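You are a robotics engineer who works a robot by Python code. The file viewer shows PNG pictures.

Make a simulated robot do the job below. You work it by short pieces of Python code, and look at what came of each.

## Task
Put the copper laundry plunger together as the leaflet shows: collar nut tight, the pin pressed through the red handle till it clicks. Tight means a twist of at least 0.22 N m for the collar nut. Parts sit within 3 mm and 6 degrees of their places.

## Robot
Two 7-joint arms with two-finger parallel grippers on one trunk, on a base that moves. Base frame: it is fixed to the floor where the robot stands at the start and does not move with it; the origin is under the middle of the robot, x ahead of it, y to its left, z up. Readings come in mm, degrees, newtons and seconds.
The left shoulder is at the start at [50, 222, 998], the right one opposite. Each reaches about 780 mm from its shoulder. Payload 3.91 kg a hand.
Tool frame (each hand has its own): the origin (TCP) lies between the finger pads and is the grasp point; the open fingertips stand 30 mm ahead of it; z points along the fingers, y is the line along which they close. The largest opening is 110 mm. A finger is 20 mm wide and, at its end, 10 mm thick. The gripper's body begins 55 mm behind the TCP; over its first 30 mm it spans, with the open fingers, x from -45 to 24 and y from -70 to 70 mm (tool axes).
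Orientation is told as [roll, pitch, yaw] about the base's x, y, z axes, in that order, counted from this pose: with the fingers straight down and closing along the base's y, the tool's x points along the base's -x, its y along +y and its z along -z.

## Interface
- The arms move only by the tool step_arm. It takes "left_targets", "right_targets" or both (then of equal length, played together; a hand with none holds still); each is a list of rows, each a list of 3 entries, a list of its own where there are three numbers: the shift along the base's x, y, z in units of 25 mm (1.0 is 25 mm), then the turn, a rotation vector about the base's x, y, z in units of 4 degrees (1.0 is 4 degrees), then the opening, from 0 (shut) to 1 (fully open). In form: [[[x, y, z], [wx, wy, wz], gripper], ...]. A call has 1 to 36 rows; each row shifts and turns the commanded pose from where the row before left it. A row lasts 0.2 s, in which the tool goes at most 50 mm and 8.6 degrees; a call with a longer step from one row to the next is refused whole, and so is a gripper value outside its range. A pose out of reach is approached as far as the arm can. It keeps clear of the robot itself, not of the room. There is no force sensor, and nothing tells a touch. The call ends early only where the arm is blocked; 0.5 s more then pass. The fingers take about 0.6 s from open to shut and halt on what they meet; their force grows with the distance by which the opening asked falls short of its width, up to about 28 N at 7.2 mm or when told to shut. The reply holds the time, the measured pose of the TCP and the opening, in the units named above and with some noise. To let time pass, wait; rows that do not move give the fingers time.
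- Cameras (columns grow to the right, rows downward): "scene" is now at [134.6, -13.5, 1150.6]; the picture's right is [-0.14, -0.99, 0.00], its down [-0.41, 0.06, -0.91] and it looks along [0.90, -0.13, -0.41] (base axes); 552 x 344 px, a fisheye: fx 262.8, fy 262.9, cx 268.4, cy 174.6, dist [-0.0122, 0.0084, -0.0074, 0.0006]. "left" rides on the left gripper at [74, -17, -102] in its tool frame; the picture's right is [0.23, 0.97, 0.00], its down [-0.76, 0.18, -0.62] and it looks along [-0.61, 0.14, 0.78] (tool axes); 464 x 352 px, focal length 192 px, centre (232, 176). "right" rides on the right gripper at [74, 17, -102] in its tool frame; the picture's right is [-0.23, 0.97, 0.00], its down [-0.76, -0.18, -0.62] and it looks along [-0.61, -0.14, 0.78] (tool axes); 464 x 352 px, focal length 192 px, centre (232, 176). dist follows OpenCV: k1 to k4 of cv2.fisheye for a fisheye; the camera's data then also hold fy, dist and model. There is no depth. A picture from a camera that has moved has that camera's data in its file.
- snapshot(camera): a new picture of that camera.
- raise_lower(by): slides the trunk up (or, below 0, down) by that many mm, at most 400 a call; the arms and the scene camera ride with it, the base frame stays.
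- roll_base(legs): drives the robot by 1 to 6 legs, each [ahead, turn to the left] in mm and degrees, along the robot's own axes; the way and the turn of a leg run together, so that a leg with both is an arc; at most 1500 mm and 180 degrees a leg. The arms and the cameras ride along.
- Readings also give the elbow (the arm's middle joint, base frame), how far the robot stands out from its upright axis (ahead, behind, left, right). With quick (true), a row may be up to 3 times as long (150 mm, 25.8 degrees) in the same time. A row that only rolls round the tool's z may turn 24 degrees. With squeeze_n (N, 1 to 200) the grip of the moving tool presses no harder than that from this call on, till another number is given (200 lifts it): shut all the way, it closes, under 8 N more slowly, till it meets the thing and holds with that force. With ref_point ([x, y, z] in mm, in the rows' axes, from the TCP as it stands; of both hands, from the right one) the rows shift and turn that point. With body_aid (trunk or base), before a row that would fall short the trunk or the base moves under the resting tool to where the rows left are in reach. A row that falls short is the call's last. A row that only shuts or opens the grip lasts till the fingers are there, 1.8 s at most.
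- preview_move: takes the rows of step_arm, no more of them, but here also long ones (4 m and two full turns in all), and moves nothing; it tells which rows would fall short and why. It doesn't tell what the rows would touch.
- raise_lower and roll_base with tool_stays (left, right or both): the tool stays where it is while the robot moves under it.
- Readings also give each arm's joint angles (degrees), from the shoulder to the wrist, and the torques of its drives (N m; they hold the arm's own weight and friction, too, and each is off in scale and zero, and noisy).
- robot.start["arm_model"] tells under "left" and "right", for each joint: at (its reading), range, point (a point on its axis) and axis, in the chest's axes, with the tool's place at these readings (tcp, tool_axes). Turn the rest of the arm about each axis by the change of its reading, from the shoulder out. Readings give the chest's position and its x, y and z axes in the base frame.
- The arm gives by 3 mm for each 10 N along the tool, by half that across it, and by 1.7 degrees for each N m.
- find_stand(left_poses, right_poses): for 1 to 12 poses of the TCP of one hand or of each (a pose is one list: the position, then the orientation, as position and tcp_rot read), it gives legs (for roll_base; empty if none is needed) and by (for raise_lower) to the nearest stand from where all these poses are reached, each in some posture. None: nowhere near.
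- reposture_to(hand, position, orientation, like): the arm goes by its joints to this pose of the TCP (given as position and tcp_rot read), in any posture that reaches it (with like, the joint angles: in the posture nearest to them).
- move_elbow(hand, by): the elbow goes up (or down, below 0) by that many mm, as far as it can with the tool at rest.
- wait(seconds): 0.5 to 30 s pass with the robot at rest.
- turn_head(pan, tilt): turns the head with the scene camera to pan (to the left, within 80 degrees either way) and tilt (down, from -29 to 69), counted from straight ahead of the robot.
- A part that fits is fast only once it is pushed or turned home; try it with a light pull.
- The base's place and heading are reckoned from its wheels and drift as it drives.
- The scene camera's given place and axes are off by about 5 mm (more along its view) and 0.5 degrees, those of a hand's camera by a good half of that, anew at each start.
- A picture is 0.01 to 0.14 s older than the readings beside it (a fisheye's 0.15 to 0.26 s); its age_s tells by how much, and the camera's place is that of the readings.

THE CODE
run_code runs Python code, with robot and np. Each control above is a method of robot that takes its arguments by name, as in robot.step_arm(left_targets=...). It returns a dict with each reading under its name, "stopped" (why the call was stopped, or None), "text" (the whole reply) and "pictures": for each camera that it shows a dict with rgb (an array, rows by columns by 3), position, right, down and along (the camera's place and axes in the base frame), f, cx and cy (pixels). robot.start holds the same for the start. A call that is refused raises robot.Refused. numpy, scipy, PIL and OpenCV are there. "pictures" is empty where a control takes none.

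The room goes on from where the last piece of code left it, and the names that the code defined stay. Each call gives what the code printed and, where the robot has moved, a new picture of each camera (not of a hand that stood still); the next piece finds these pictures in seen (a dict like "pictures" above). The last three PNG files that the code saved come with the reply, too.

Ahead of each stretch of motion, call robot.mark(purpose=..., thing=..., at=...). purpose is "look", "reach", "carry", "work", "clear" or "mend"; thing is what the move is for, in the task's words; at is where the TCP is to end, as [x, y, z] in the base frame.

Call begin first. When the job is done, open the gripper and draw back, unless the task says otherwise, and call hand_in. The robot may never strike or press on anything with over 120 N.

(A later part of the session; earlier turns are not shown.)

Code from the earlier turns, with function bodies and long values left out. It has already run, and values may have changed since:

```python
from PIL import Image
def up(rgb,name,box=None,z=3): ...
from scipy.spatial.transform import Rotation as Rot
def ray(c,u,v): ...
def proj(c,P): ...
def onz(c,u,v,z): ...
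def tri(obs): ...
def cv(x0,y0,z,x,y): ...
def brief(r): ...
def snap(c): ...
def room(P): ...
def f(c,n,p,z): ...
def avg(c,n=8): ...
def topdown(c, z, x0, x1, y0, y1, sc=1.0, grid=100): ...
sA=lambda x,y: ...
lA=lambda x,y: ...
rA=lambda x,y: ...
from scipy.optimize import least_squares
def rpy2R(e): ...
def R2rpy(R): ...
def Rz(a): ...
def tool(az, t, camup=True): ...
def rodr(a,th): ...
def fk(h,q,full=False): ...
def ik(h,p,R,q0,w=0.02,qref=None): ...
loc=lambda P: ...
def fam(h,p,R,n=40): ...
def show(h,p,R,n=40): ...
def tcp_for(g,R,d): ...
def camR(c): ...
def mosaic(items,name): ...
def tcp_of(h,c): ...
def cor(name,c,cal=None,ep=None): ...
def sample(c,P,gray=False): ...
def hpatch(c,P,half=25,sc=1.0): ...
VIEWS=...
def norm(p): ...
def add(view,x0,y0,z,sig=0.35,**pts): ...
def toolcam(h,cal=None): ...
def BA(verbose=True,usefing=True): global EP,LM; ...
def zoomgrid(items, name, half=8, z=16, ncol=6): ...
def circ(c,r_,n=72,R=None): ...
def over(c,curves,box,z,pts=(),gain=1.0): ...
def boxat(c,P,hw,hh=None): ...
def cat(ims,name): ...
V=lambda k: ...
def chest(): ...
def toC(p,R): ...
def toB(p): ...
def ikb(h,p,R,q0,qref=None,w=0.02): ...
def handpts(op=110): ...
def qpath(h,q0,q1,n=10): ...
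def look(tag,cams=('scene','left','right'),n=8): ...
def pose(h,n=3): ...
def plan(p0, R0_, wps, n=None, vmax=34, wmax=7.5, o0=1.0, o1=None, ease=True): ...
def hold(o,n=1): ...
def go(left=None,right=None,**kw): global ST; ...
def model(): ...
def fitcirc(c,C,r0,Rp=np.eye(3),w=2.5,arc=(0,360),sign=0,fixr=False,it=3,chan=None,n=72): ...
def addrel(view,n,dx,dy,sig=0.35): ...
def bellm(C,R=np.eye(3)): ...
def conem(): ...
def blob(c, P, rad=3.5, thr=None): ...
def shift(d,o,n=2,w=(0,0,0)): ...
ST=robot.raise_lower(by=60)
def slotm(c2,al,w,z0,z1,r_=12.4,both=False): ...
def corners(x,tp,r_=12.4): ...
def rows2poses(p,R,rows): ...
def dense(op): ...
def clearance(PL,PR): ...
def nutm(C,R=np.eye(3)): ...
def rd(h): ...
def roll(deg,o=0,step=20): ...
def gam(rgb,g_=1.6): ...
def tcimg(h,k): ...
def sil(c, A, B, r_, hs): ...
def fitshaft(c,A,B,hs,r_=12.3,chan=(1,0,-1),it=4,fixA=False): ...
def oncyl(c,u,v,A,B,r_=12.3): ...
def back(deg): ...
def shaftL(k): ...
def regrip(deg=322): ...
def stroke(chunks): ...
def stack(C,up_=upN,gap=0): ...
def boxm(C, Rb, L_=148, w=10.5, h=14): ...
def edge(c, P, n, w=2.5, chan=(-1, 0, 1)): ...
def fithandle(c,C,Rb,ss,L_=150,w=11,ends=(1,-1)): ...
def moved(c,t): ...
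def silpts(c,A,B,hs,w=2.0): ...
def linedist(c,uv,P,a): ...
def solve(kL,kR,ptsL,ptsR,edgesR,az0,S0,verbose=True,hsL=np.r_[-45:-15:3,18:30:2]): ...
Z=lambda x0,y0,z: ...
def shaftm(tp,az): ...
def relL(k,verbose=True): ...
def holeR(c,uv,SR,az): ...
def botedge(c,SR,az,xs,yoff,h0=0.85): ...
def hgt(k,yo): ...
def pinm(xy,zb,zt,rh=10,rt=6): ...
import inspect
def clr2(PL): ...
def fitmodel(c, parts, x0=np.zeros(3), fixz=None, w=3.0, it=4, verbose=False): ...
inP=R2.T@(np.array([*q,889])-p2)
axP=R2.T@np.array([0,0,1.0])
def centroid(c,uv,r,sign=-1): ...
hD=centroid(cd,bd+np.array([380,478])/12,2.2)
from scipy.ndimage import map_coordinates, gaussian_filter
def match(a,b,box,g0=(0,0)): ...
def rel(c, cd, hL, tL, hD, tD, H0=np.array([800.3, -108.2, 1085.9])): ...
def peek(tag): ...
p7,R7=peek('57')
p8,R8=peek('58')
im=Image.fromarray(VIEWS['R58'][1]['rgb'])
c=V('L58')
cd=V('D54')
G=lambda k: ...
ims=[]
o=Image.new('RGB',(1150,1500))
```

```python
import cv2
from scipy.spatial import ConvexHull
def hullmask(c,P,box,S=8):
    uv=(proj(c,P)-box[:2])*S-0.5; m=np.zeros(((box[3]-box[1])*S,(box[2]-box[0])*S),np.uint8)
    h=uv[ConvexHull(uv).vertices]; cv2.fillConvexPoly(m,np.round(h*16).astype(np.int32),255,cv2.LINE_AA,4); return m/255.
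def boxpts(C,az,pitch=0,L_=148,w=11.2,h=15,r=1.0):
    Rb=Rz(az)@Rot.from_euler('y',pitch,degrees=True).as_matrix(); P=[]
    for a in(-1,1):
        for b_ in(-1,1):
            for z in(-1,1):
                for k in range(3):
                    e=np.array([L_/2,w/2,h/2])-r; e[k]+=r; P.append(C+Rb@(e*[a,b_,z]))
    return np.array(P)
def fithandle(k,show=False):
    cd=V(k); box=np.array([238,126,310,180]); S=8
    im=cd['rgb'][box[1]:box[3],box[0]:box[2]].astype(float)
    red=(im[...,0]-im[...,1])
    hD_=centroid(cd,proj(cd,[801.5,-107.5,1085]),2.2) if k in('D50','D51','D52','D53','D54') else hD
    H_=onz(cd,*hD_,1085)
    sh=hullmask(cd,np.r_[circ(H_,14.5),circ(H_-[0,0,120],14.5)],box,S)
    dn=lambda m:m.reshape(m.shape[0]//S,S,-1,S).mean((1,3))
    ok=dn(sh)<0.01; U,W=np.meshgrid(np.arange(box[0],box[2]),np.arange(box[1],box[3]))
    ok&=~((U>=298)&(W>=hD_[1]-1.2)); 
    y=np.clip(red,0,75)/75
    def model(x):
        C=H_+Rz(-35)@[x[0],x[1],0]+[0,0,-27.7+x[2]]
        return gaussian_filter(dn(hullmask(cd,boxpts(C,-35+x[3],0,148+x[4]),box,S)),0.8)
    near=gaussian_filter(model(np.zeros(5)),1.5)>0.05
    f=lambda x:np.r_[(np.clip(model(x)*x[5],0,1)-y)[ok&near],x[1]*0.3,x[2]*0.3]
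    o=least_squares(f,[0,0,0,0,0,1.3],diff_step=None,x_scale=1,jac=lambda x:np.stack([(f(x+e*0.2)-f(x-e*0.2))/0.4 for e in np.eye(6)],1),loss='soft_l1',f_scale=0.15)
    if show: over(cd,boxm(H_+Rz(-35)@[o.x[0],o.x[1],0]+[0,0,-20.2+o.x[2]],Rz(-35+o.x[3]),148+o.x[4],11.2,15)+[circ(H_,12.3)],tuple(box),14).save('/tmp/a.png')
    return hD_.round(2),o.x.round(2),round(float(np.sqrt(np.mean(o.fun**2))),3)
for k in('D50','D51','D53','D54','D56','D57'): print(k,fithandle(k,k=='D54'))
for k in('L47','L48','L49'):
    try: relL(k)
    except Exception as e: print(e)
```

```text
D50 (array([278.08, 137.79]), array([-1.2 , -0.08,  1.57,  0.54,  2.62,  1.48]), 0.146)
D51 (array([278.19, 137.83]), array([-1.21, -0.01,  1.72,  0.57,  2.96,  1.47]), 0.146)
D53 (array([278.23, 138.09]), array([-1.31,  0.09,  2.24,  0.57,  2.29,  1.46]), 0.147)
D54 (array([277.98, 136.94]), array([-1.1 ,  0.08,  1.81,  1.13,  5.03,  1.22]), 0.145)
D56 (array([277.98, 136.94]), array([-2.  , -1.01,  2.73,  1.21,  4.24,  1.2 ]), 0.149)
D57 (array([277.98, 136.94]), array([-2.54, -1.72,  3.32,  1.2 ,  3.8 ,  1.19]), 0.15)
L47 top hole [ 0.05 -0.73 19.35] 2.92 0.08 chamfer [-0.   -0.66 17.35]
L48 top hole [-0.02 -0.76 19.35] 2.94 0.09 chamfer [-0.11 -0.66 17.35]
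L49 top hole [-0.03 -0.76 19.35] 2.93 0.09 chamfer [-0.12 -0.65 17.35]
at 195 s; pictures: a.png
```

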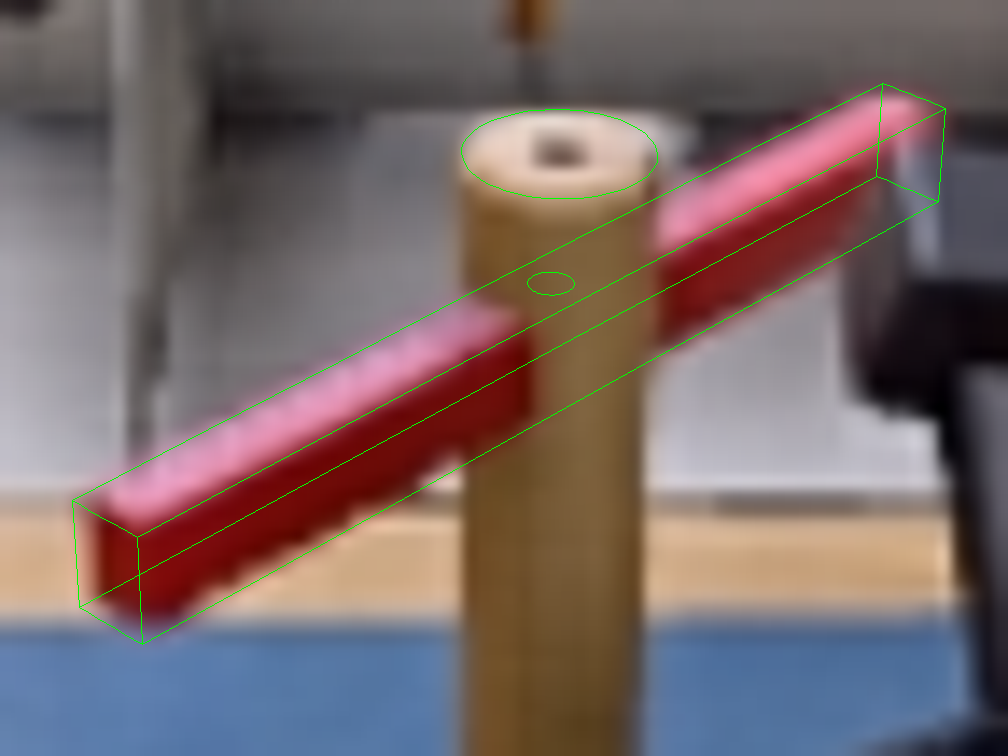

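```python
print('deflection',np.degrees(Rot.from_matrix(R8@R7.T).as_rotvec()), 'axis now',R8@axP)
dv=np.array([np.cos(np.radians(108)),np.sin(np.radians(108)),0])
wv=np.cross([0,0,-1.0],dv)   # turns the tip towards dv
print(wv,np.cross(wv,[0,0,-1.0]))
refp=(R8@(inP+axP*-17)).tolist()
robot.mark(purpose='work',thing='pin',at=(p8+[0,0,-17]).round(1).tolist())
rows=[[((dv*a+[0,0,-b])/25).tolist(),(wv*w/4).tolist(),0.0] for a,b,w in((0.6,0,0.3),(0.6,0,0.3),(0.5,0.5,0.2),(0,1.0,0),(0,0,0))]
go(left=rows,ref_point=refp)
p9,R9=peek('59'); print(p9-p8,R9@axP)
print('handle',match(G('D54'),G('D59'),(241,157,256,174)))
```

```text
deflection [-0.   -0.61  0.04] axis now [-0.01  0.    1.  ]
[0.95 0.31 0.  ] [-0.31  0.95  0.  ]
stopped None | t 195.8 | base [267.9, -179.5, 7.0]
left [785.6, -98.5, 1123.3] [-1.7, 68.6, 143.5] 20.9 [106.6, 40.3, -104.6, 112.9, 39.4, -30.5, -112.3]
right [787.9, -116.4, 966.3] [0.1, 55.8, -145.6] 40.0 [82.6, 28.3, -99.4, 106.9, 25.1, -53.7, -103.5]
elbows [493.7, 249.0, 1229.2] [621.2, -484.8, 1128.4] tq [7.52, -0.26, 3.16, -0.26, 0.24, -0.37, -0.01] [10.81, 0.44, 4.76, 0.24, 0.01, 0.11, 0.17]
tcp [ 783.98  -97.09 1122.1 ] [ -1.76  68.64 143.24]
pin in hand (array([-0.15,  0.13]), 0.166)
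shaft in scene (array([-0.1 ,  0.03]), 0.3)
[-0.27  0.78 -1.13] [-0.01 -0.01  1.  ]
handle (array([-0.11, -0.02]), 0.082)
at 196 s; pictures: scene, a.png
```

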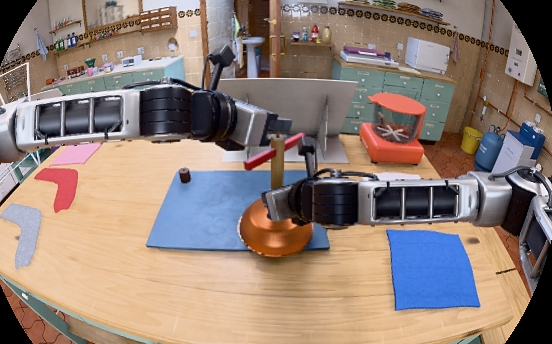

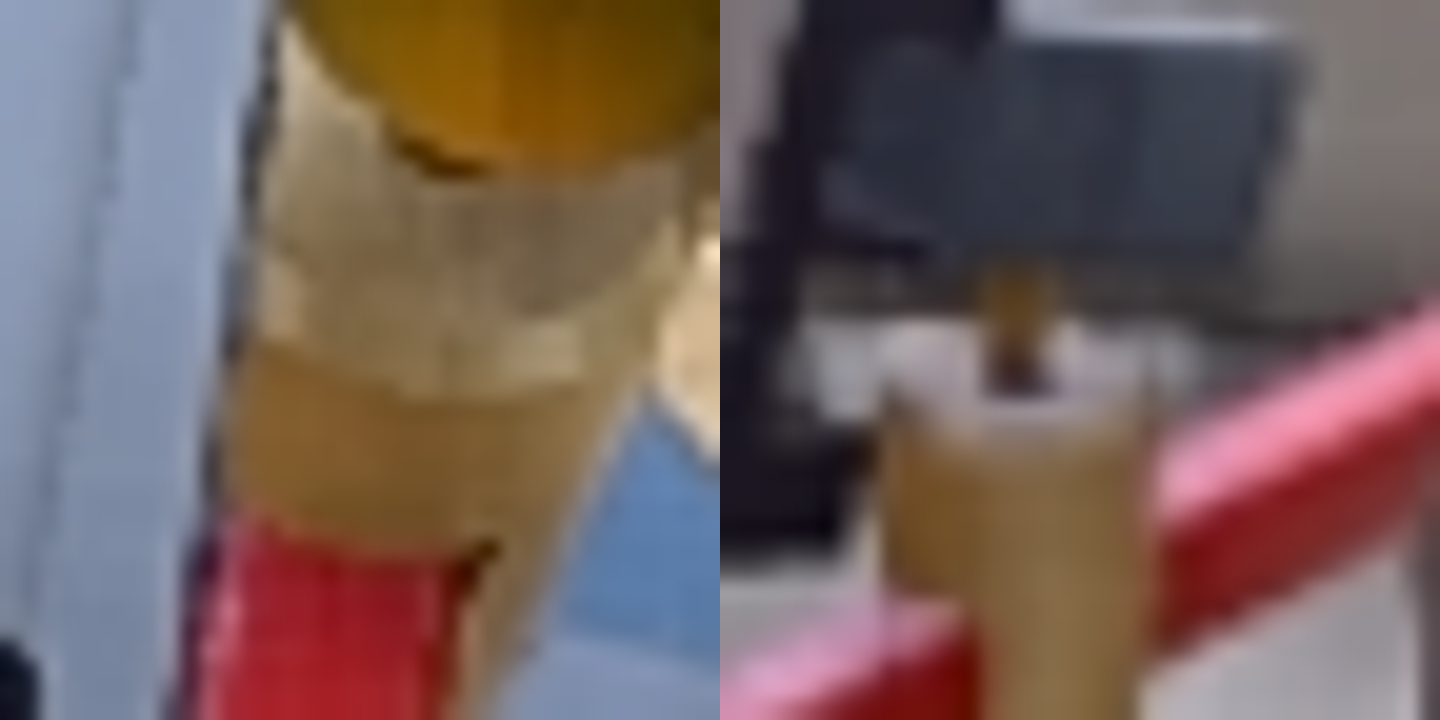

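```python
print('finger',match(G('D58'),G('D59'),(268,116,294,126),(0,1)))
rows=[[[0,0,-b/25],[0,0,0],0.0] for b in(1.5,1.5,1.5,1.5)]
go(left=rows)
p10,R10=peek('60'); print(p10-p9,R10@axP)
print('finger',match(G('D59'),G('D60'),(268,117,294,127),(0,2)))
print('handle',match(G('D54'),G('D60'),(241,157,256,174)))
```

```text
finger (array([-0.66,  0.86]), 0.133)
stopped None | t 196.8 | base [267.8, -179.5, 7.0]
left [785.3, -96.7, 1121.0] [-2.0, 68.8, 143.0] 20.9 [105.8, 40.4, -104.3, 112.9, 38.2, -30.4, -111.9]
right [787.9, -116.4, 966.3] [0.1, 55.8, -145.6] 40.0 [82.6, 28.3, -99.4, 106.8, 25.1, -53.6, -103.5]
elbows [496.2, 248.5, 1227.6] [621.2, -484.8, 1128.4] tq [4.59, -1.0, -0.05, 0.7, 0.6, -0.73, 0.03] [10.78, 0.35, 4.94, 0.65, -0.06, 0.17, 0.2]
tcp [ 782.79  -96.91 1120.07] [ -2.19  68.9  143.02]
pin in hand (array([-0.14, -0.03]), 0.224)
shaft in scene (array([-0.04,  0.08]), 0.348)
[-1.19  0.18 -2.03] [-0.02 -0.01  1.  ]
finger (array([-0.36,  0.66]), 0.138)
handle (array([ 0.06, -0.01]), 0.129)
at 197 s; pictures: scene, a.png
```

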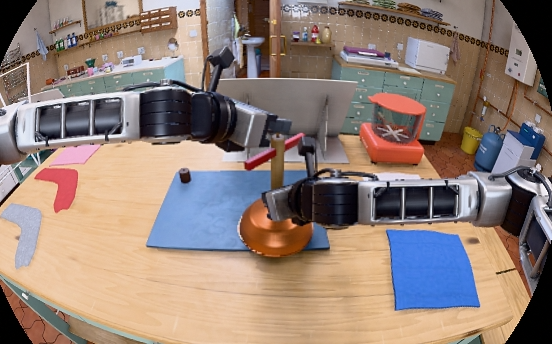

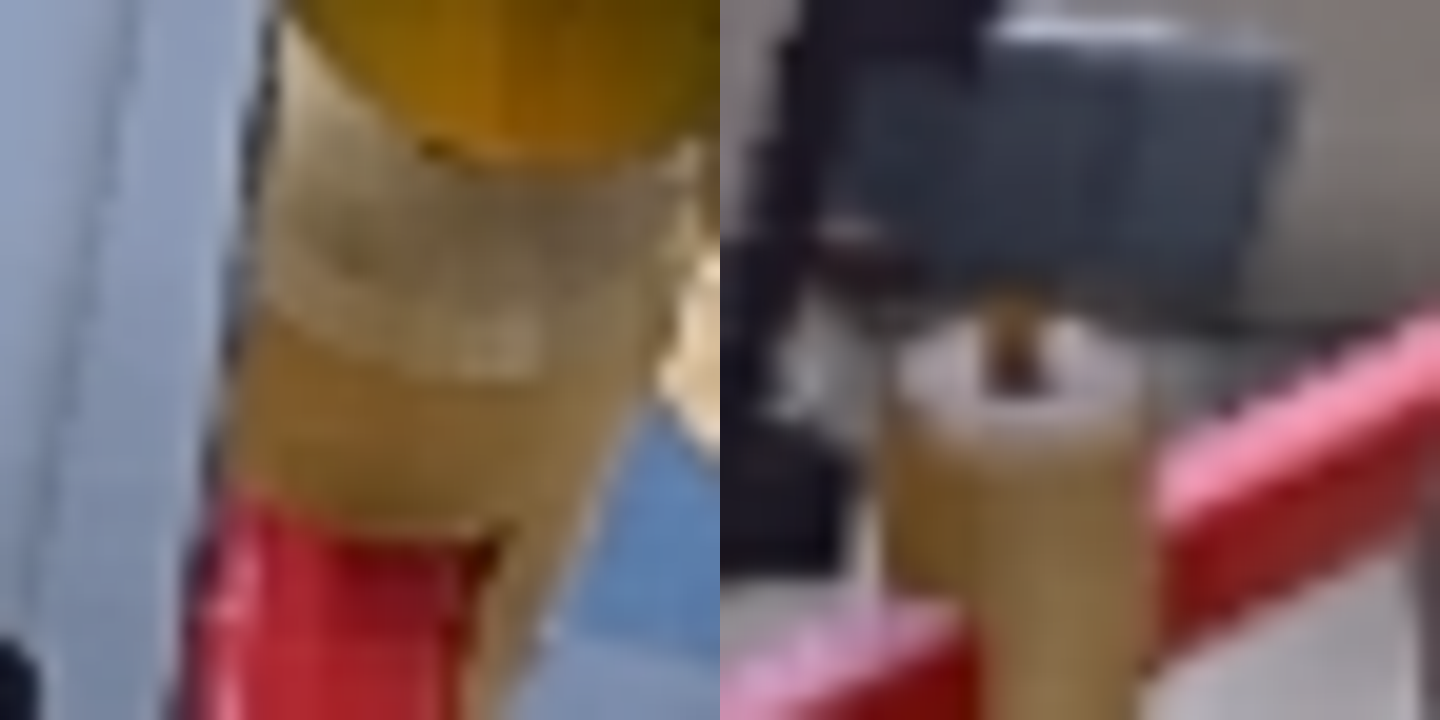

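```python
def gap(k,g0):
    c=V(k); p,R=tcp_of('left',VIEWS[k][1]); hb=p+R@inP; ax=R@axP
    best=[]
    for g in np.arange(g0-5,g0+5,0.1):
        C=hb-ax*(g+2); a=np.radians(np.linspace(125,205,30)); U=np.stack([np.cos(a),np.sin(a),0*a],1)
        I=sample(c,C+U[:,None,:]*np.array([11.8,12.8])[None,:,None]).sum(2); best.append((np.nanmean(I[:,0]-I[:,1]),g))
    return round(max(best)[1],1)
for k,g0 in(('L56',40),('L57',29),('L58',17),('L59',16),('L60',14)): print(k,gap(k,g0))
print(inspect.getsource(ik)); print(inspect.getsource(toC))
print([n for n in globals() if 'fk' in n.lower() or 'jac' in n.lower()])
```

```text
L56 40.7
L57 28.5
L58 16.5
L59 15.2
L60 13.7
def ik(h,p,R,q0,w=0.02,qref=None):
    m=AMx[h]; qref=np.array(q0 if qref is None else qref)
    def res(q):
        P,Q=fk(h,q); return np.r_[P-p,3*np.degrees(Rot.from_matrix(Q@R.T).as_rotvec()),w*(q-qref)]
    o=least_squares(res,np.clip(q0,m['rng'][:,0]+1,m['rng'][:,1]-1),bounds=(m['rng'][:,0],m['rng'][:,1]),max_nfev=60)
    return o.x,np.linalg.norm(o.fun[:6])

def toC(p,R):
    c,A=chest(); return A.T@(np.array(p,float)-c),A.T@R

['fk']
at 197 s; pictures: none, as the robot has not moved
```

```python
def jac(h,q):
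    c_,A=chest(); P0,Q0=fk(h,q); J=[]
    for i in range(7):
        dq=np.array(q,float); dq[i]+=0.01; P,Q=fk(h,dq); J.append(np.r_[A@(P-P0)/1000,A@Rot.from_matrix(Q@Q0.T).as_rotvec()]/np.radians(0.01))
    return np.array(J).T
def tq(h='left',n=12):
    o=[]
    for _ in range(n):
        r=robot.snapshot(camera='right')
        if h+'_joint torques' in r: o.append(r[h+'_joint torques'])
    return np.mean(o,0) if o else None
t60=tq(); print(t60)
free=np.mean([[11.1,-0.58,6.59,-1.42,-0.38,0.45,-0.05],[10.92,-0.24,7.45,-0.95,-0.46,0.28,0.02],[11.45,-0.81,6.63,-1.64,-0.37,0.48,-0.02]],0)
J=jac('left',ST['left_joint angles']); print(J.round(2))
rP=R10@(inP+axP*-20)/1000
Jp=J[:3]+np.cross(J[3:].T,rP).T
sg=np.array([.5,.5,.5,.4,.08,.1,.05])
for t in ([7.82,-0.73,3.66,0.72,0.15,-0.04,0.12],[7.52,-0.26,3.16,-0.26,0.24,-0.37,-0.01],[4.59,-1.0,-0.05,0.7,0.6,-0.73,0.03],t60):
    if t is None: continue
    dt=np.array(t)-free; F=np.linalg.lstsq(Jp.T/sg[:,None],dt/sg,rcond=None)[0]; print('force by hand',F.round(1),(Jp.T@F-dt).round(2))
```

```text
None
[[ 0.05  0.14  0.   -0.36 -0.05 -0.08 -0.  ]
 [ 0.01  0.47 -0.13 -0.28 -0.01 -0.16  0.  ]
 [ 0.48  0.06  0.46 -0.09 -0.08  0.06 -0.  ]
 [ 0.12 -0.27 -0.65  0.09 -0.45 -0.48 -0.77]
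 [-0.99 -0.03 -0.73  0.2   0.88 -0.1   0.53]
 [-0.    0.96 -0.21 -0.98  0.14 -0.87  0.36]]
force by hand [-2.8  1.1 -5.5] [ 0.37 -0.04  0.32 -0.78  0.16  0.08 -0.11]
force by hand [-1.7  2.1 -6.8] [ 0.17  0.05  0.1  -0.4   0.07  0.04 -0.03]
force by hand [ -0.2   0.9 -12.9] [ 0.21  0.08  0.65 -1.01  0.19  0.07 -0.06]
at 197 s; pictures: none, as the robot has not moved
```

```python
refp=(R10@(inP+axP*-22)).tolist()
robot.mark(purpose='work',thing='pin',at=(p10+[0,0,-14]).round(1).tolist())
rows=[[[0,0,-2/25],[-0.12/4,0.28/4,0],0.0] for b in range(4)]
go(left=rows,ref_point=refp)
p11,R11=peek('61'); print(p11-p10,(R11@axP*100).round(1))
def force(t=None):
    J=jac('left',ST['left_joint angles']); Jp=J[:3]+np.cross(J[3:].T,rP).T; dt=np.array(ST['left_joint torques'])-free
    return np.linalg.lstsq(Jp.T/sg[:,None],dt/sg,rcond=None)[0].round(1)
print('force',force(),'gap',gap('L61',9),gap('L61',4))
print('handle',match(G('D54'),G('D61'),(241,157,256,174)))
```

```text
stopped None | t 198.0 | base [267.8, -179.5, 7.0]
left [786.6, -96.4, 1110.4] [0.7, 67.9, 145.5] 20.9 [104.9, 40.3, -104.7, 112.4, 38.3, -29.8, -111.7]
right [787.9, -116.4, 966.3] [0.1, 55.8, -145.6] 40.0 [82.6, 28.3, -99.4, 106.9, 25.1, -53.7, -103.5]
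elbows [493.9, 252.0, 1222.4] [621.2, -484.8, 1128.4] tq [6.39, -1.37, 2.1, 0.61, 0.46, -0.48, 0.04] [10.54, 0.74, 4.83, 0.47, -0.13, 0.14, 0.21]
tcp [ 785.57  -97.09 1110.03] [  0.64  68.03 145.46]
pin in hand (array([-0.07, -0.04]), 0.435)
shaft in scene (array([-0.  , -0.01]), 0.499)
[  2.78  -0.18 -10.04] [  0.7  -0.1 100. ]
force [-2.   1.2 -9.3] gap 4.6 0.7
handle (array([ 0.01, -0.09]), 0.13)
at 198 s; pictures: scene, left, a.png
```

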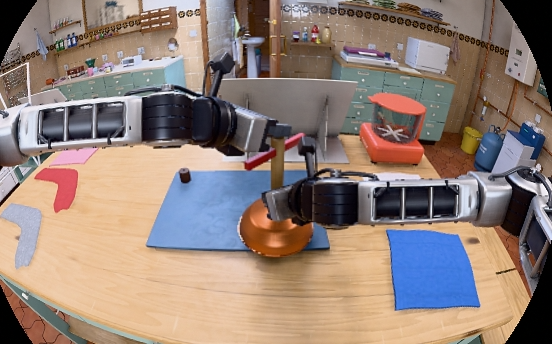

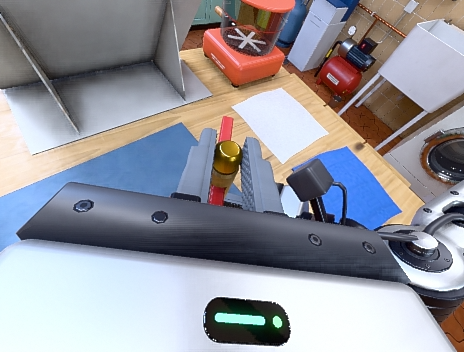

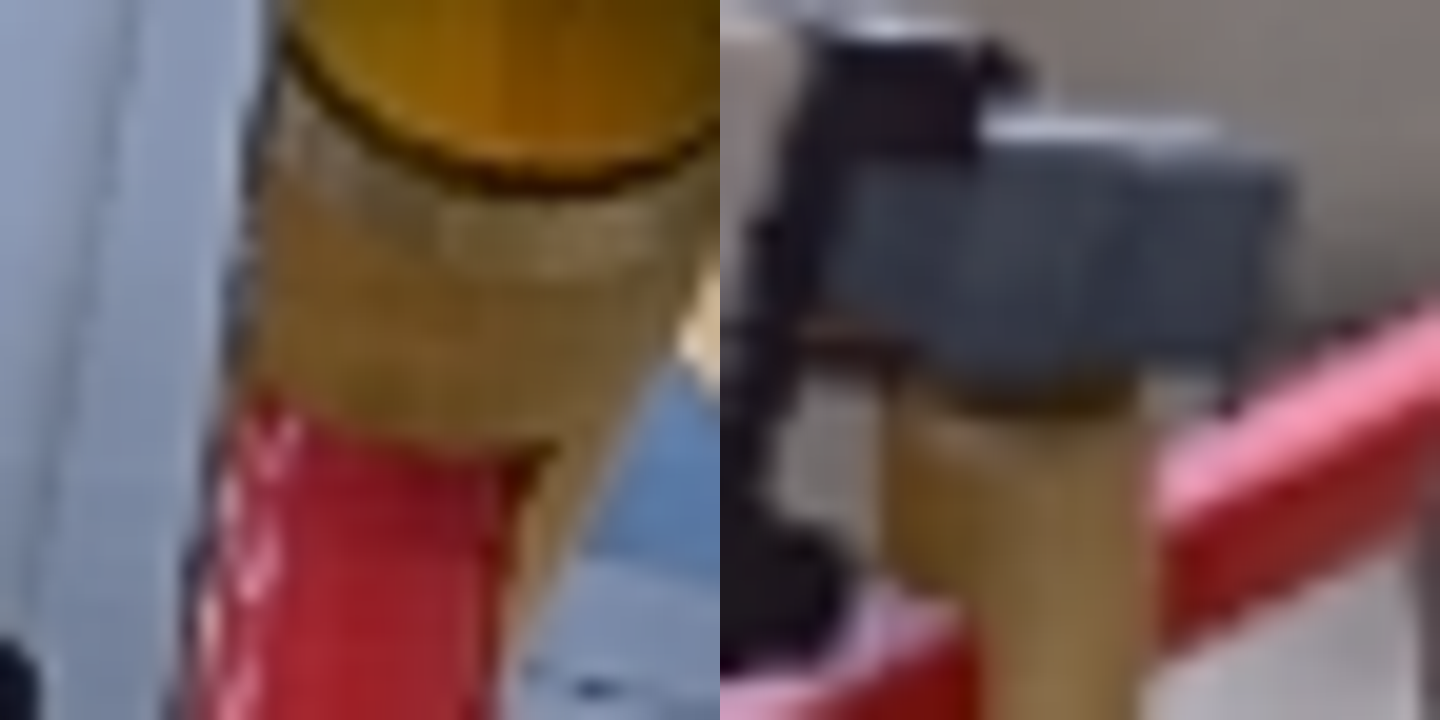

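```python
refp=(R11@(inP+axP*-22)).tolist()
robot.mark(purpose='work',thing='pin',at=(p11+[0,0,-4.6]).round(1).tolist())
rows=[[[0,0,-2.25/25],[0,0,0],0.0] for b in range(4)]
go(left=rows,ref_point=refp)
p12,R12=peek('62'); print(p12-p11,(R12@axP*100).round(1))
print('force',force(),'gap',gap('L62',7),gap('L62',2))
print('finger',match(G('D61'),G('D62'),(268,122,294,134),(0,2)))
```

```text
stopped None | t 199.0 | base [267.9, -179.5, 7.0]
left [785.8, -96.0, 1106.1] [0.5, 68.4, 145.2] 20.9 [103.5, 40.4, -104.1, 112.5, 36.3, -30.0, -111.0]
right [787.8, -116.4, 966.3] [0.1, 55.8, -145.6] 40.0 [82.6, 28.3, -99.4, 106.8, 25.1, -53.6, -103.5]
elbows [498.3, 247.8, 1217.3] [621.2, -484.8, 1128.4] tq [2.68, -1.01, -1.76, 1.4, 1.01, -0.85, 0.09] [10.53, -0.02, 4.79, 0.25, -0.14, 0.11, 0.18]
tcp [ 784.59  -96.22 1107.27] [  0.18  68.54 145.09]
pin in hand (array([-0.1 , -0.03]), 0.499)
shaft in scene (array([0.02, 0.05]), 0.571)
[-0.98  0.87 -2.76] [ -0.2   0.2 100. ]
force [ -2.3   1.3 -16. ] gap 11.6 0.1
finger (array([0.39, 2.87]), 0.264)
at 199 s; pictures: scene, left, a.png
```

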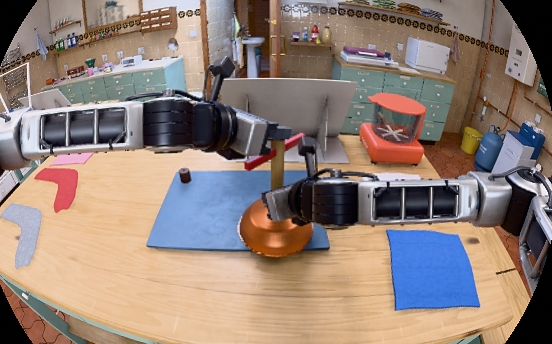

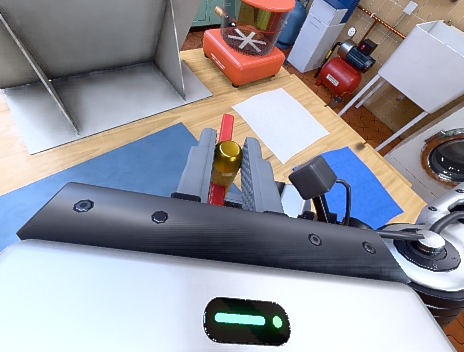

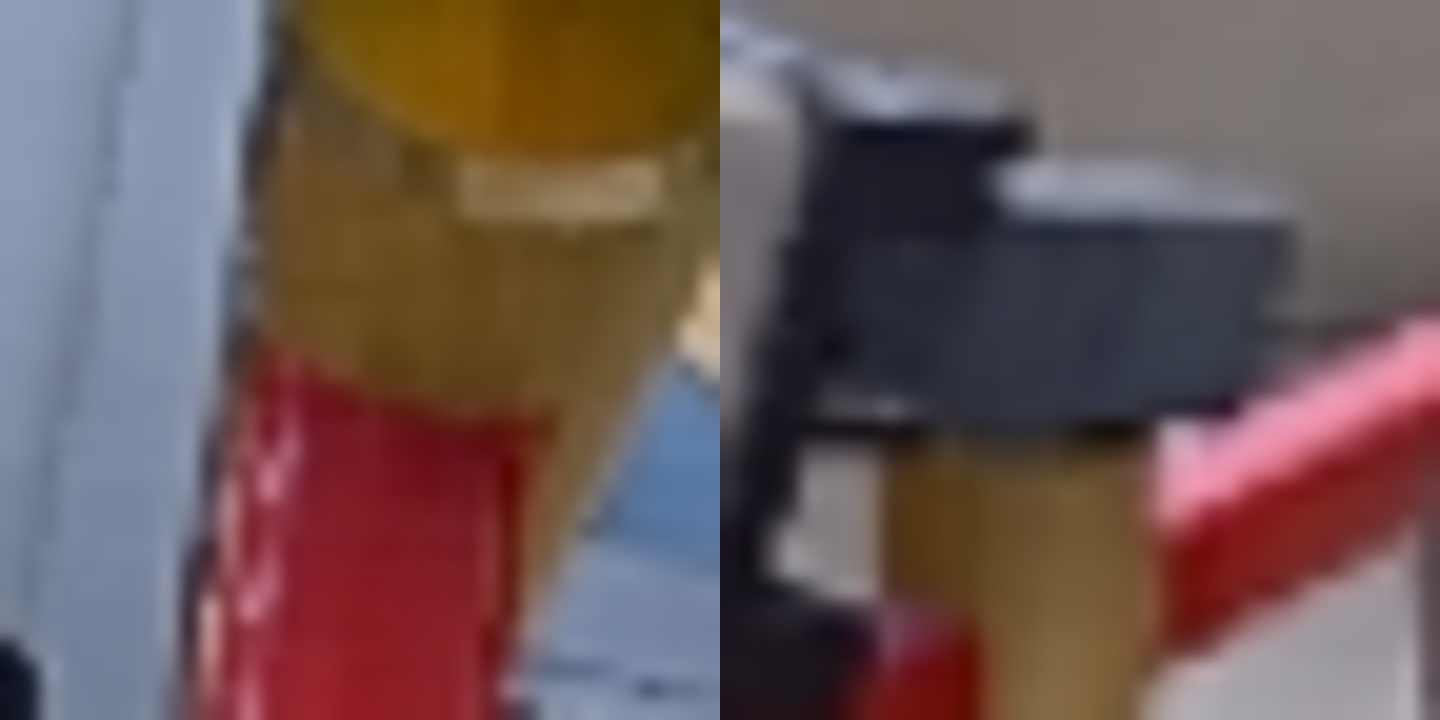

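```python
robot.mark(purpose='work',thing='pin',at=p12.round(1).tolist())
rows=[[[0,0,-2/25],[0,0.12/4,0],0.0] for b in range(2)]
go(left=rows,ref_point=(R12@(inP+axP*-22)).tolist())
p13,R13=peek('63'); print(p13-p12,(R13@axP*100).round(1))
print('force',force(),'gap',gap('L63',2))
print('finger',match(G('D62'),G('D63'),(268,124,294,140),(0,0)))
print('pin top',match(G('L62'),G('L63'),(218,140,242,165)),'shaft/handle',match(G('L62'),G('L63'),(212,174,232,198)))
```

```text
stopped None | t 199.6 | base [267.9, -179.5, 7.0]
left [785.5, -96.0, 1105.8] [0.0, 69.0, 144.9] 20.7 [102.8, 40.6, -103.7, 112.7, 35.0, -30.0, -110.5]
right [787.8, -116.4, 966.3] [0.1, 55.8, -145.6] 40.0 [82.6, 28.3, -99.4, 106.7, 25.1, -53.5, -103.5]
elbows [499.0, 248.8, 1212.4] [621.2, -484.8, 1128.4] tq [0.35, -1.24, -4.62, 1.84, 1.61, -1.15, 0.06] [10.42, -0.01, 5.01, 0.62, 0.03, 0.18, 0.17]
tcp [ 784.33  -97.11 1105.58] [ -0.03  69.06 144.96]
pin in hand (array([-0.09, -0.11]), 0.489)
shaft in scene (array([0.03, 0.04]), 0.537)
[-0.26 -0.9  -1.69] [ -1.1   0.6 100. ]
force [ -3.4   1.8 -21.2] gap 0.1
finger (array([-0.17,  0.22]), 0.132)
pin top (array([ 0.  , -0.06]), 0.059) shaft/handle (array([ 0.14, -0.07]), 0.147)
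at 200 s; pictures: scene, a.png
```

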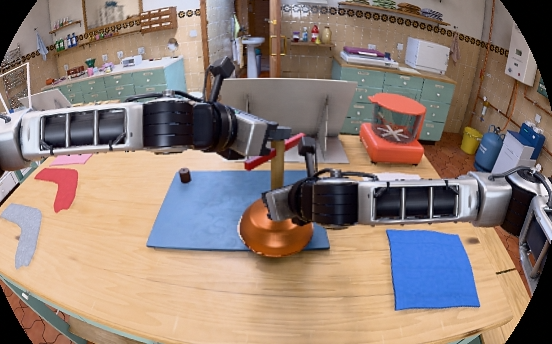

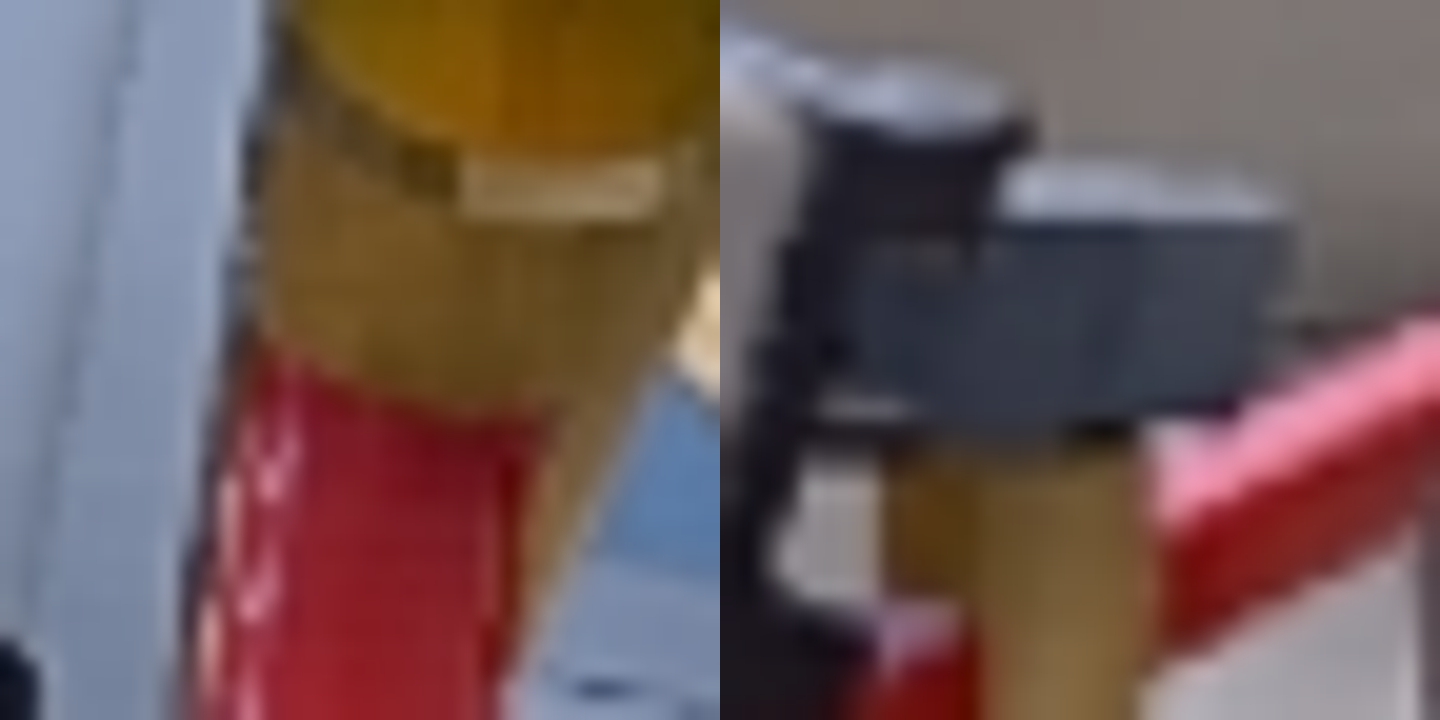

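```python
robot.mark(purpose='work',thing='pin',at=(p13+[0,0,1]).round(1).tolist())
rows=[[[0,0,b/25],[-0.28*w/4,-1.6*w/4,0],0.0] for b,w in((4,0.27),(4.5,0.3),(4,0.27),(3,0.16),(2,0),(2,0))]
go(left=rows,ref_point=(R13@(inP+axP*-15)).tolist())
p14,R14=peek('64'); print(p14-p13,(R14@axP*100).round(1))
print('force',force(),'gap',gap('L64',2))
print('finger',match(G('D63'),G('D64'),(268,124,294,140),(0,0)))
print('pin top',match(G('L63'),G('L64'),(218,140,242,165)),'shaft/handle',match(G('L63'),G('L64'),(212,174,232,198)))
print('handle',match(G('D63'),G('D64'),(241,157,256,174)),'bell',match(G('D63'),G('D64'),(245,225,310,260)))
```

```text
stopped None | t 201.0 | base [267.8, -179.5, 7.0]
left [786.0, -96.1, 1106.3] [0.1, 67.8, 145.2] 20.7 [104.5, 40.3, -104.6, 112.7, 37.6, -30.4, -111.4]
right [787.7, -116.2, 966.4] [0.3, 55.8, -145.3] 40.0 [82.7, 28.4, -99.4, 107.1, 25.1, -53.8, -103.5]
elbows [496.2, 247.3, 1219.8] [621.2, -484.8, 1128.4] tq [14.26, 0.21, 9.46, -0.31, -0.69, 0.63, 0.05] [10.83, 1.63, 4.59, -0.37, -0.1, 0.02, 0.24]
tcp [ 784.42  -96.14 1105.88] [  0.19  67.77 145.32]
pin in hand (array([-0.11, -0.04]), 0.479)
shaft in scene (array([-0.09, -0.2 ]), 0.548)
[0.1  0.98 0.3 ] [  0.9  -0.6 100. ]
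force [-6.3  3.7  7.2] gap 0.9
finger (array([-0.05, -0.53]), 0.323)
pin top (array([-0.01,  0.07]), 0.072) shaft/handle (array([-0.14,  0.16]), 0.206)
handle (array([-0.24, -0.14]), 0.195) bell (array([-0.15, -0.  ]), 0.149)
at 201 s; pictures: scene, a.png
```

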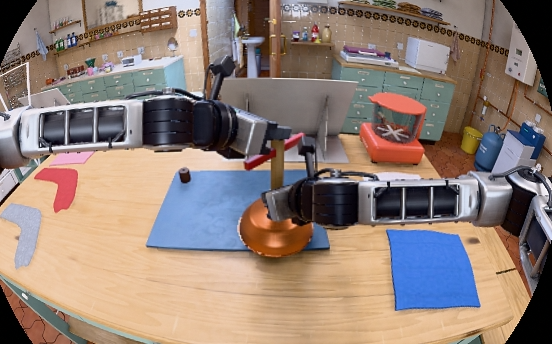

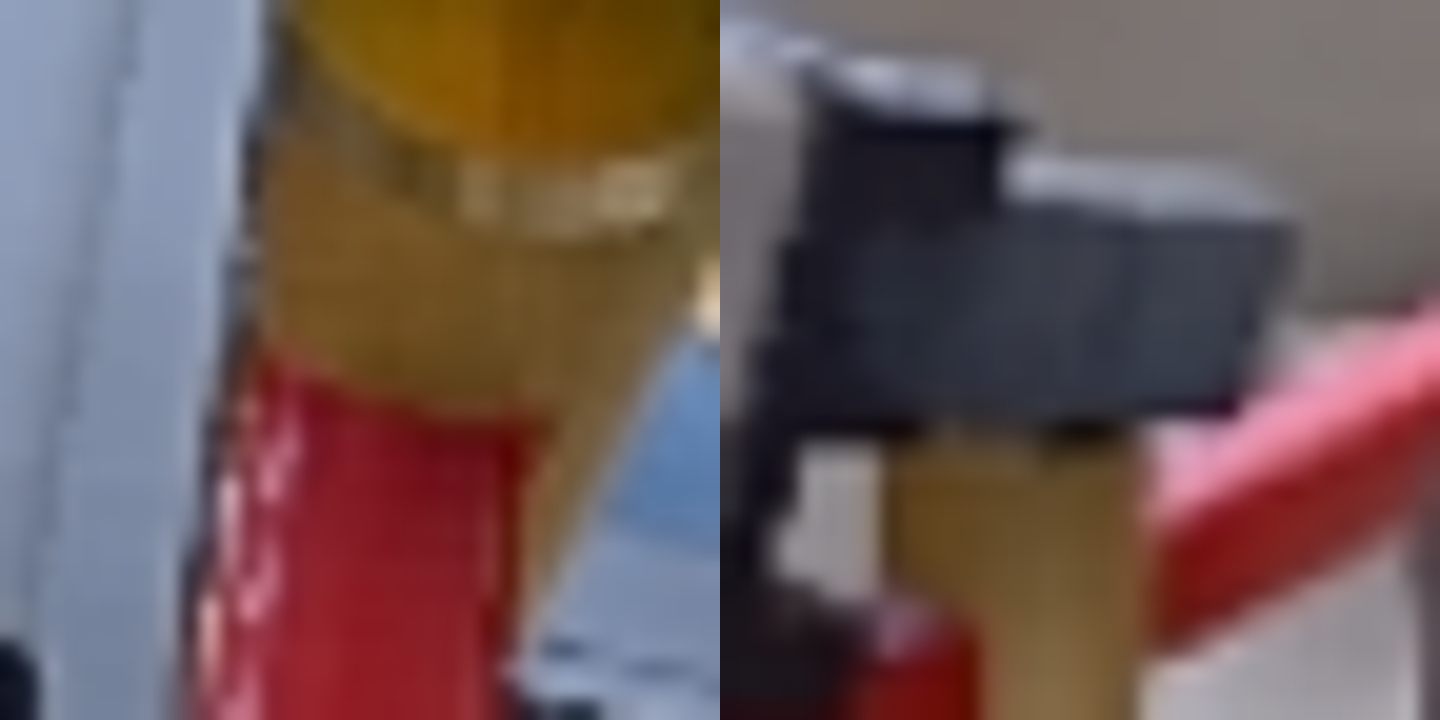

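```python
robot.mark(purpose='clear',thing='pin',at=(p14-R14[:,2]*110+[0,25,0]).round(1).tolist())
rows=[[[0,0,-b/25],[0,0,0],0.0] for b in(3,3)]+hold(0.31,1)
go(left=rows)
p15,R15=pose('left')
rows=plan(p15,R15,[(p15-R15[:,2]*50+[0,0,3],R15),(p15-R15[:,2]*110+[0,25,0],R15)],o0=0.31,vmax=26)
for i,r in enumerate(rows): r[2]=float(0.31+(0.75-0.31)*np.clip((i-2)/3,0,1))
go(left=rows)
look('65',n=10)
c=V('L65'); cd=V('D65'); P=np.array([801,-107.5,1085.])
cat([over(c,[],boxat(c,P,26),14,gain=1.2),over(cd,[],boxat(cd,P,18),20,gain=1.1)],'/tmp/a.png')
```

```text
stopped None | t 202.4 | base [267.8, -179.5, 7.0]
left [784.5, -95.5, 1104.9] [-0.1, 68.1, 144.9] 34.5 [103.5, 40.6, -104.2, 113.0, 36.1, -30.4, -110.9]
right [784.9, -117.4, 966.0] [0.1, 55.8, -145.7] 40.0 [82.6, 28.3, -99.3, 107.0, 25.0, -53.9, -103.4]
elbows [497.5, 250.0, 1217.5] [621.2, -484.8, 1128.4] tq [11.5, -0.98, 6.33, -0.62, -0.32, 0.38, -0.02] [10.45, 0.48, 4.68, -0.14, 0.02, 0.0, 0.12]
stopped None | t 204.4 | base [267.8, -179.5, 7.0]
left [702.5, -13.6, 1146.2] [-0.6, 68.4, 144.6] 82.4 [119.5, 64.2, -111.3, 131.3, 54.0, -28.0, -126.1]
right [785.0, -117.4, 966.0] [0.2, 55.8, -145.7] 40.0 [82.6, 28.3, -99.3, 107.0, 25.0, -54.0, -103.4]
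elbows [385.5, 316.9, 1232.2] [623.7, -486.0, 1127.0] tq [7.89, -2.92, 5.34, -1.46, -0.23, 0.54, -0.02] [10.61, 0.31, 4.54, 0.06, -0.04, -0.1, 0.19]
at 204 s; pictures: scene, left, a.png
```

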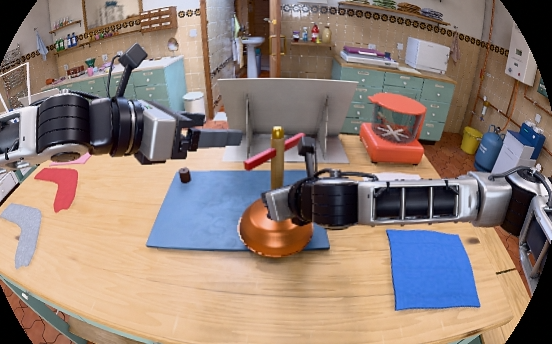

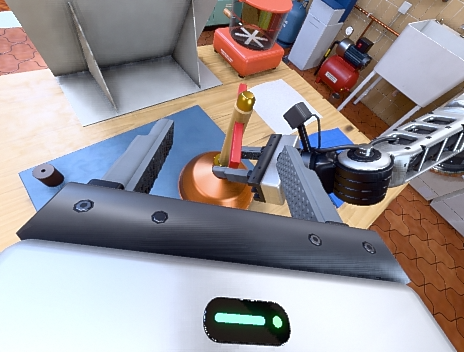

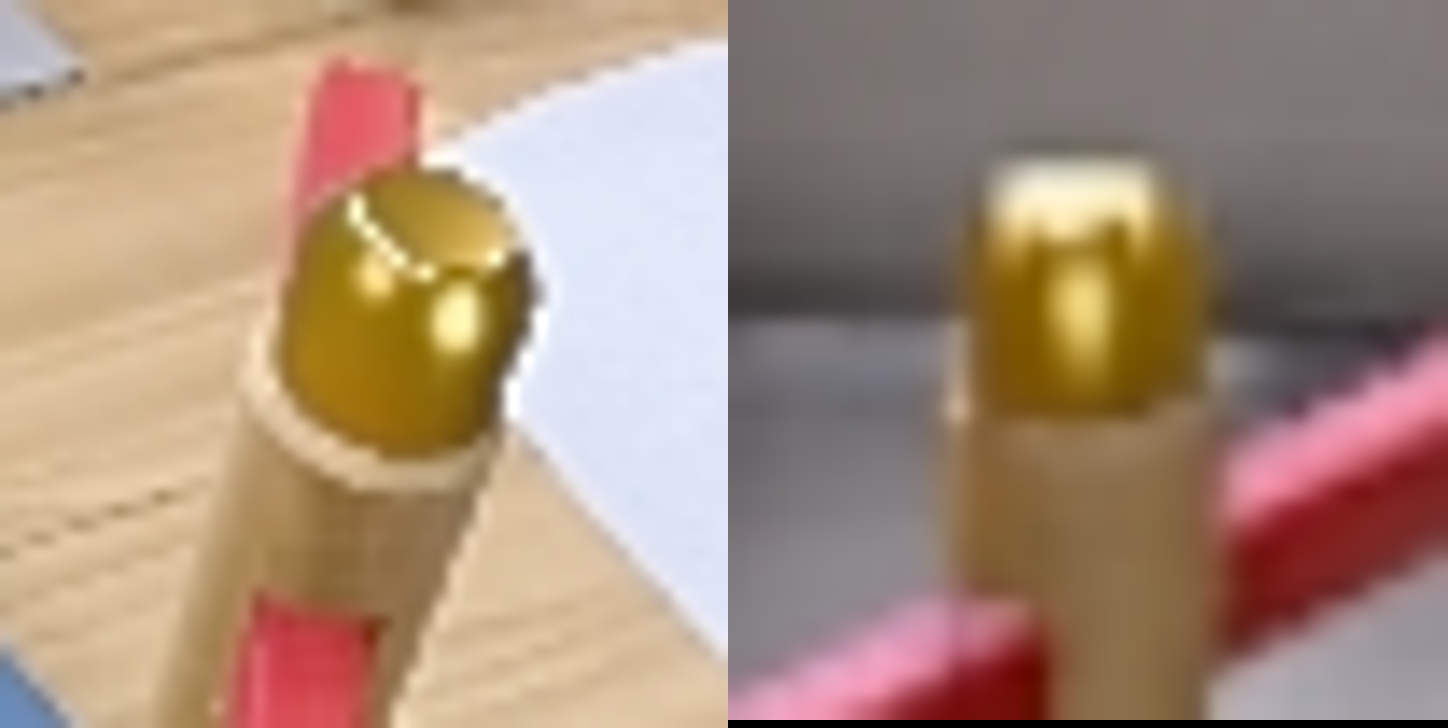

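```python
print('R view',match(G('R58'),G('R65'),(195,125,262,190)),match(G('R58'),G('R65'),(300,40,380,120)))
pR,RR=pose('right')
tgt=pR-RR[:,2]*125+[0,-25,-10]
rows=plan(pR,RR,[(pR-RR[:,2]*55,RR),(tgt,RR)],o0=0.6,vmax=26)
for i,r in enumerate(rows): r[2]=float(0.6+(0.85-0.6)*np.clip((i-1)/3,0,1))
PR=rows2poses(pR,RR,rows); print(clr2(PR)); pL,RL=pose('left'); print(clearance([(pL,RL,0.75)],PR))
print(robot.preview_move(right_targets=hold(0.6,1)+rows)['text'])
```

```text
R view (array([0.  , 0.01]), 0.056) (array([-0.04, -0.15]), 0.06)
[(44, 945), (51, 955), (58, 967), (62, 977), (66, 984), (76, 992), (88, 999), (92, 1001)]
[(57, 123), (59, 123), (57, 123), (65, 123), (79, 123), (97, 123), (112, 123), (117, 123)]
every row is in reach
at 204 s; pictures: scene
```

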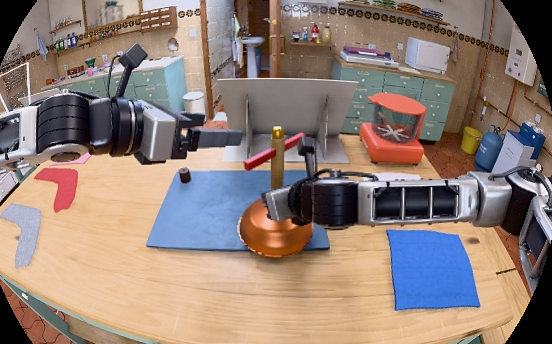

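```python
robot.mark(purpose='clear',thing='collar nut',at=tgt.round(1).tolist())
go(right=[[[0,0,2/25],[0,0,0],0.6]]+hold(0.6,2)+rows)
look('66',n=10)
cd=V('D66'); c=V('R66'); cl=V('L66')
over(cd,[],(215,112,345,272),6).save('/tmp/a.png')
N=np.array([801,-107.5,950.])
cat([over(c,[],boxat(c,N,40),9,gain=1.1),over(cl,[],boxat(cl,N,30),12,gain=1.1)],'/tmp/b.png')
```

```text
stopped None | t 207.6 | base [267.8, -179.5, 7.0]
left [701.6, -12.9, 1146.3] [-0.5, 68.3, 144.7] 82.4 [119.5, 64.1, -111.3, 131.3, 54.0, -28.1, -126.0]
right [700.7, -201.4, 1022.2] [0.0, 55.4, -146.0] 93.2 [88.9, 48.0, -97.5, 136.2, 29.7, -63.7, -102.5]
elbows [385.1, 317.6, 1233.5] [578.4, -576.8, 1159.4] tq [7.52, -2.62, 5.63, -1.25, -0.33, 0.49, -0.01] [9.63, -0.05, 5.34, -0.39, -0.85, 0.25, 0.04]
at 208 s; pictures: scene, right, a.png, b.png
```

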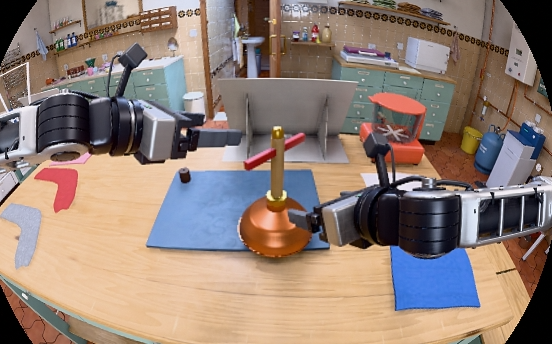

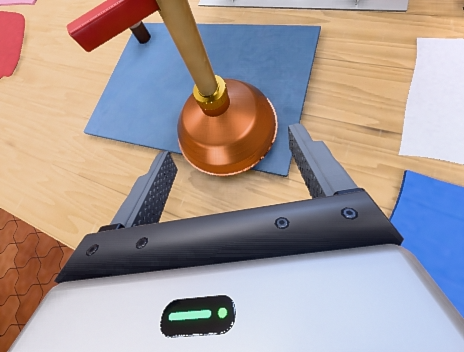

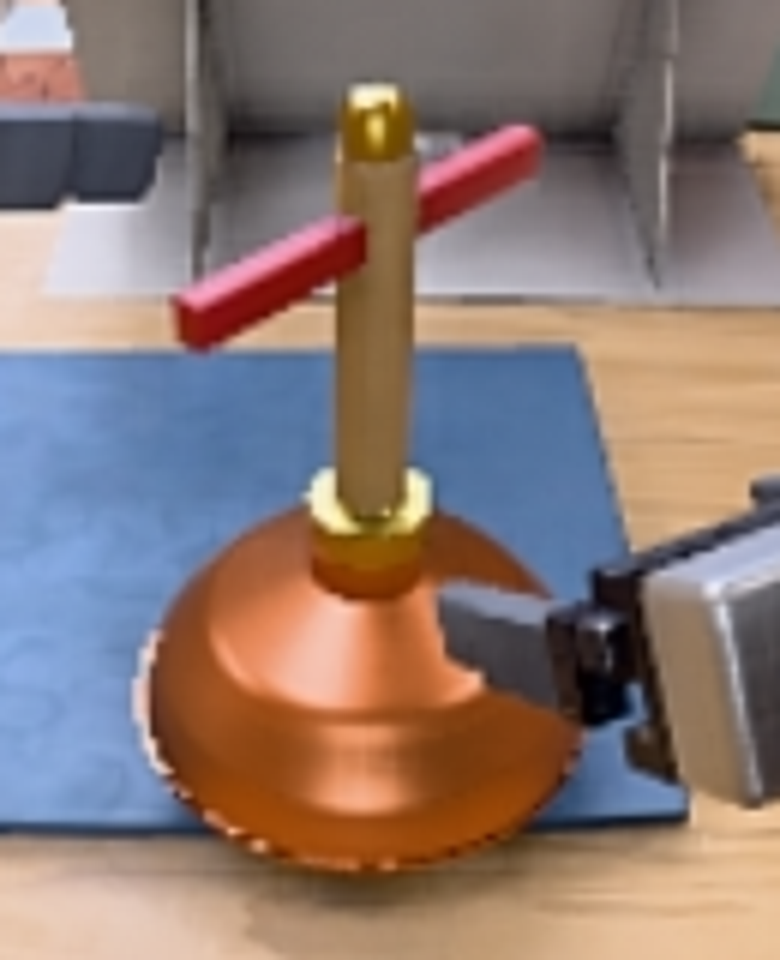

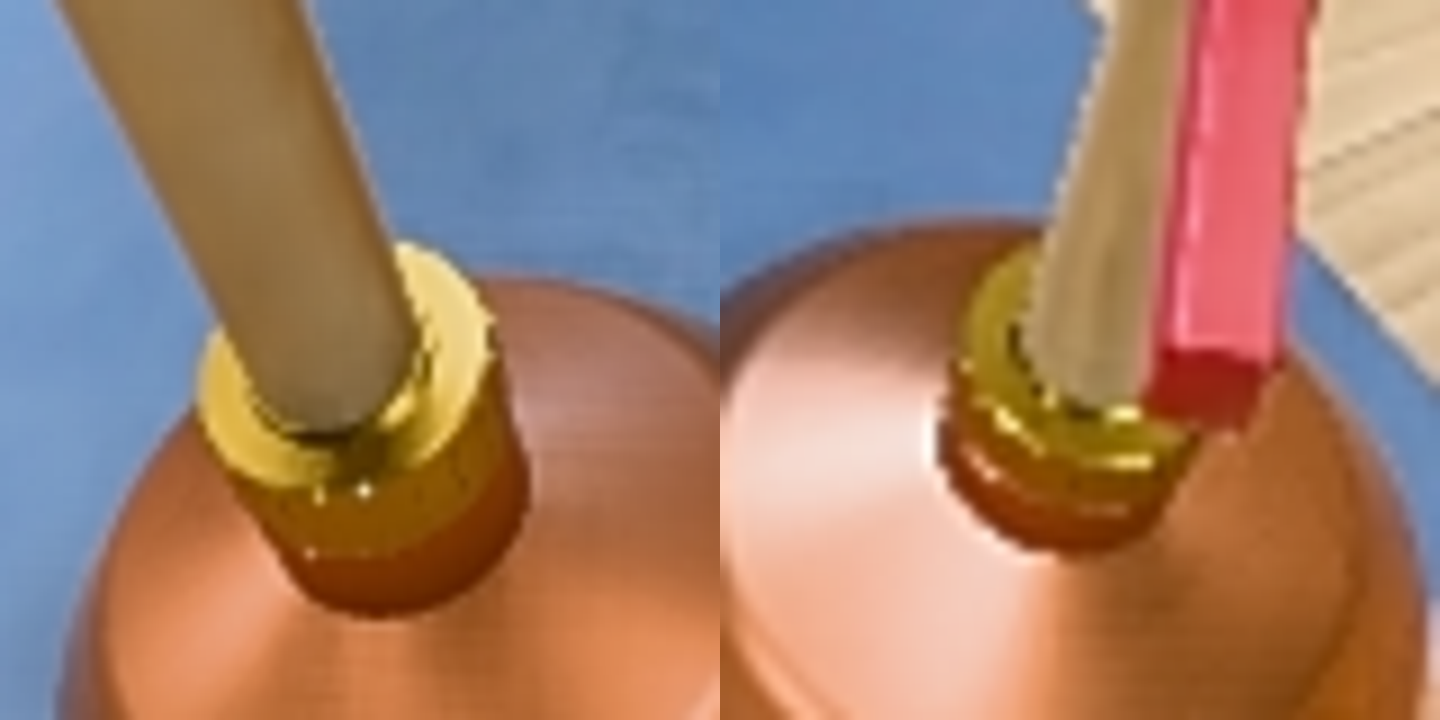

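```python
print('top of plunger',match(G('D65'),G('D66'),(243,122,292,175)),'bg',match(G('D65'),G('D66'),(240,80,350,115)))
print('left view',match(G('L65'),G('L66'),(228,82,260,150)))
cd=V('D66'); print('holder',proj(cd,[*LM['pin'][:2],867]))
cat([over(V('D49'),[],(165,155,205,195),12),over(cd,[],(165,155,205,195),12)],'/tmp/a.png')
pL,RL=pose('left'); pR,RR=pose('right'); print(clr2([(pL,RL,0.75),(pR,RR,0.85)]))
```

```text
top of plunger (array([-0.05, -0.02]), 0.25) bg (array([-0.05, -0.02]), 0.1)
left view (array([0.47, 0.01]), 0.212)
holder [185.   176.09]
[(76, 1125), (95, 997)]
at 208 s; pictures: a.png
```

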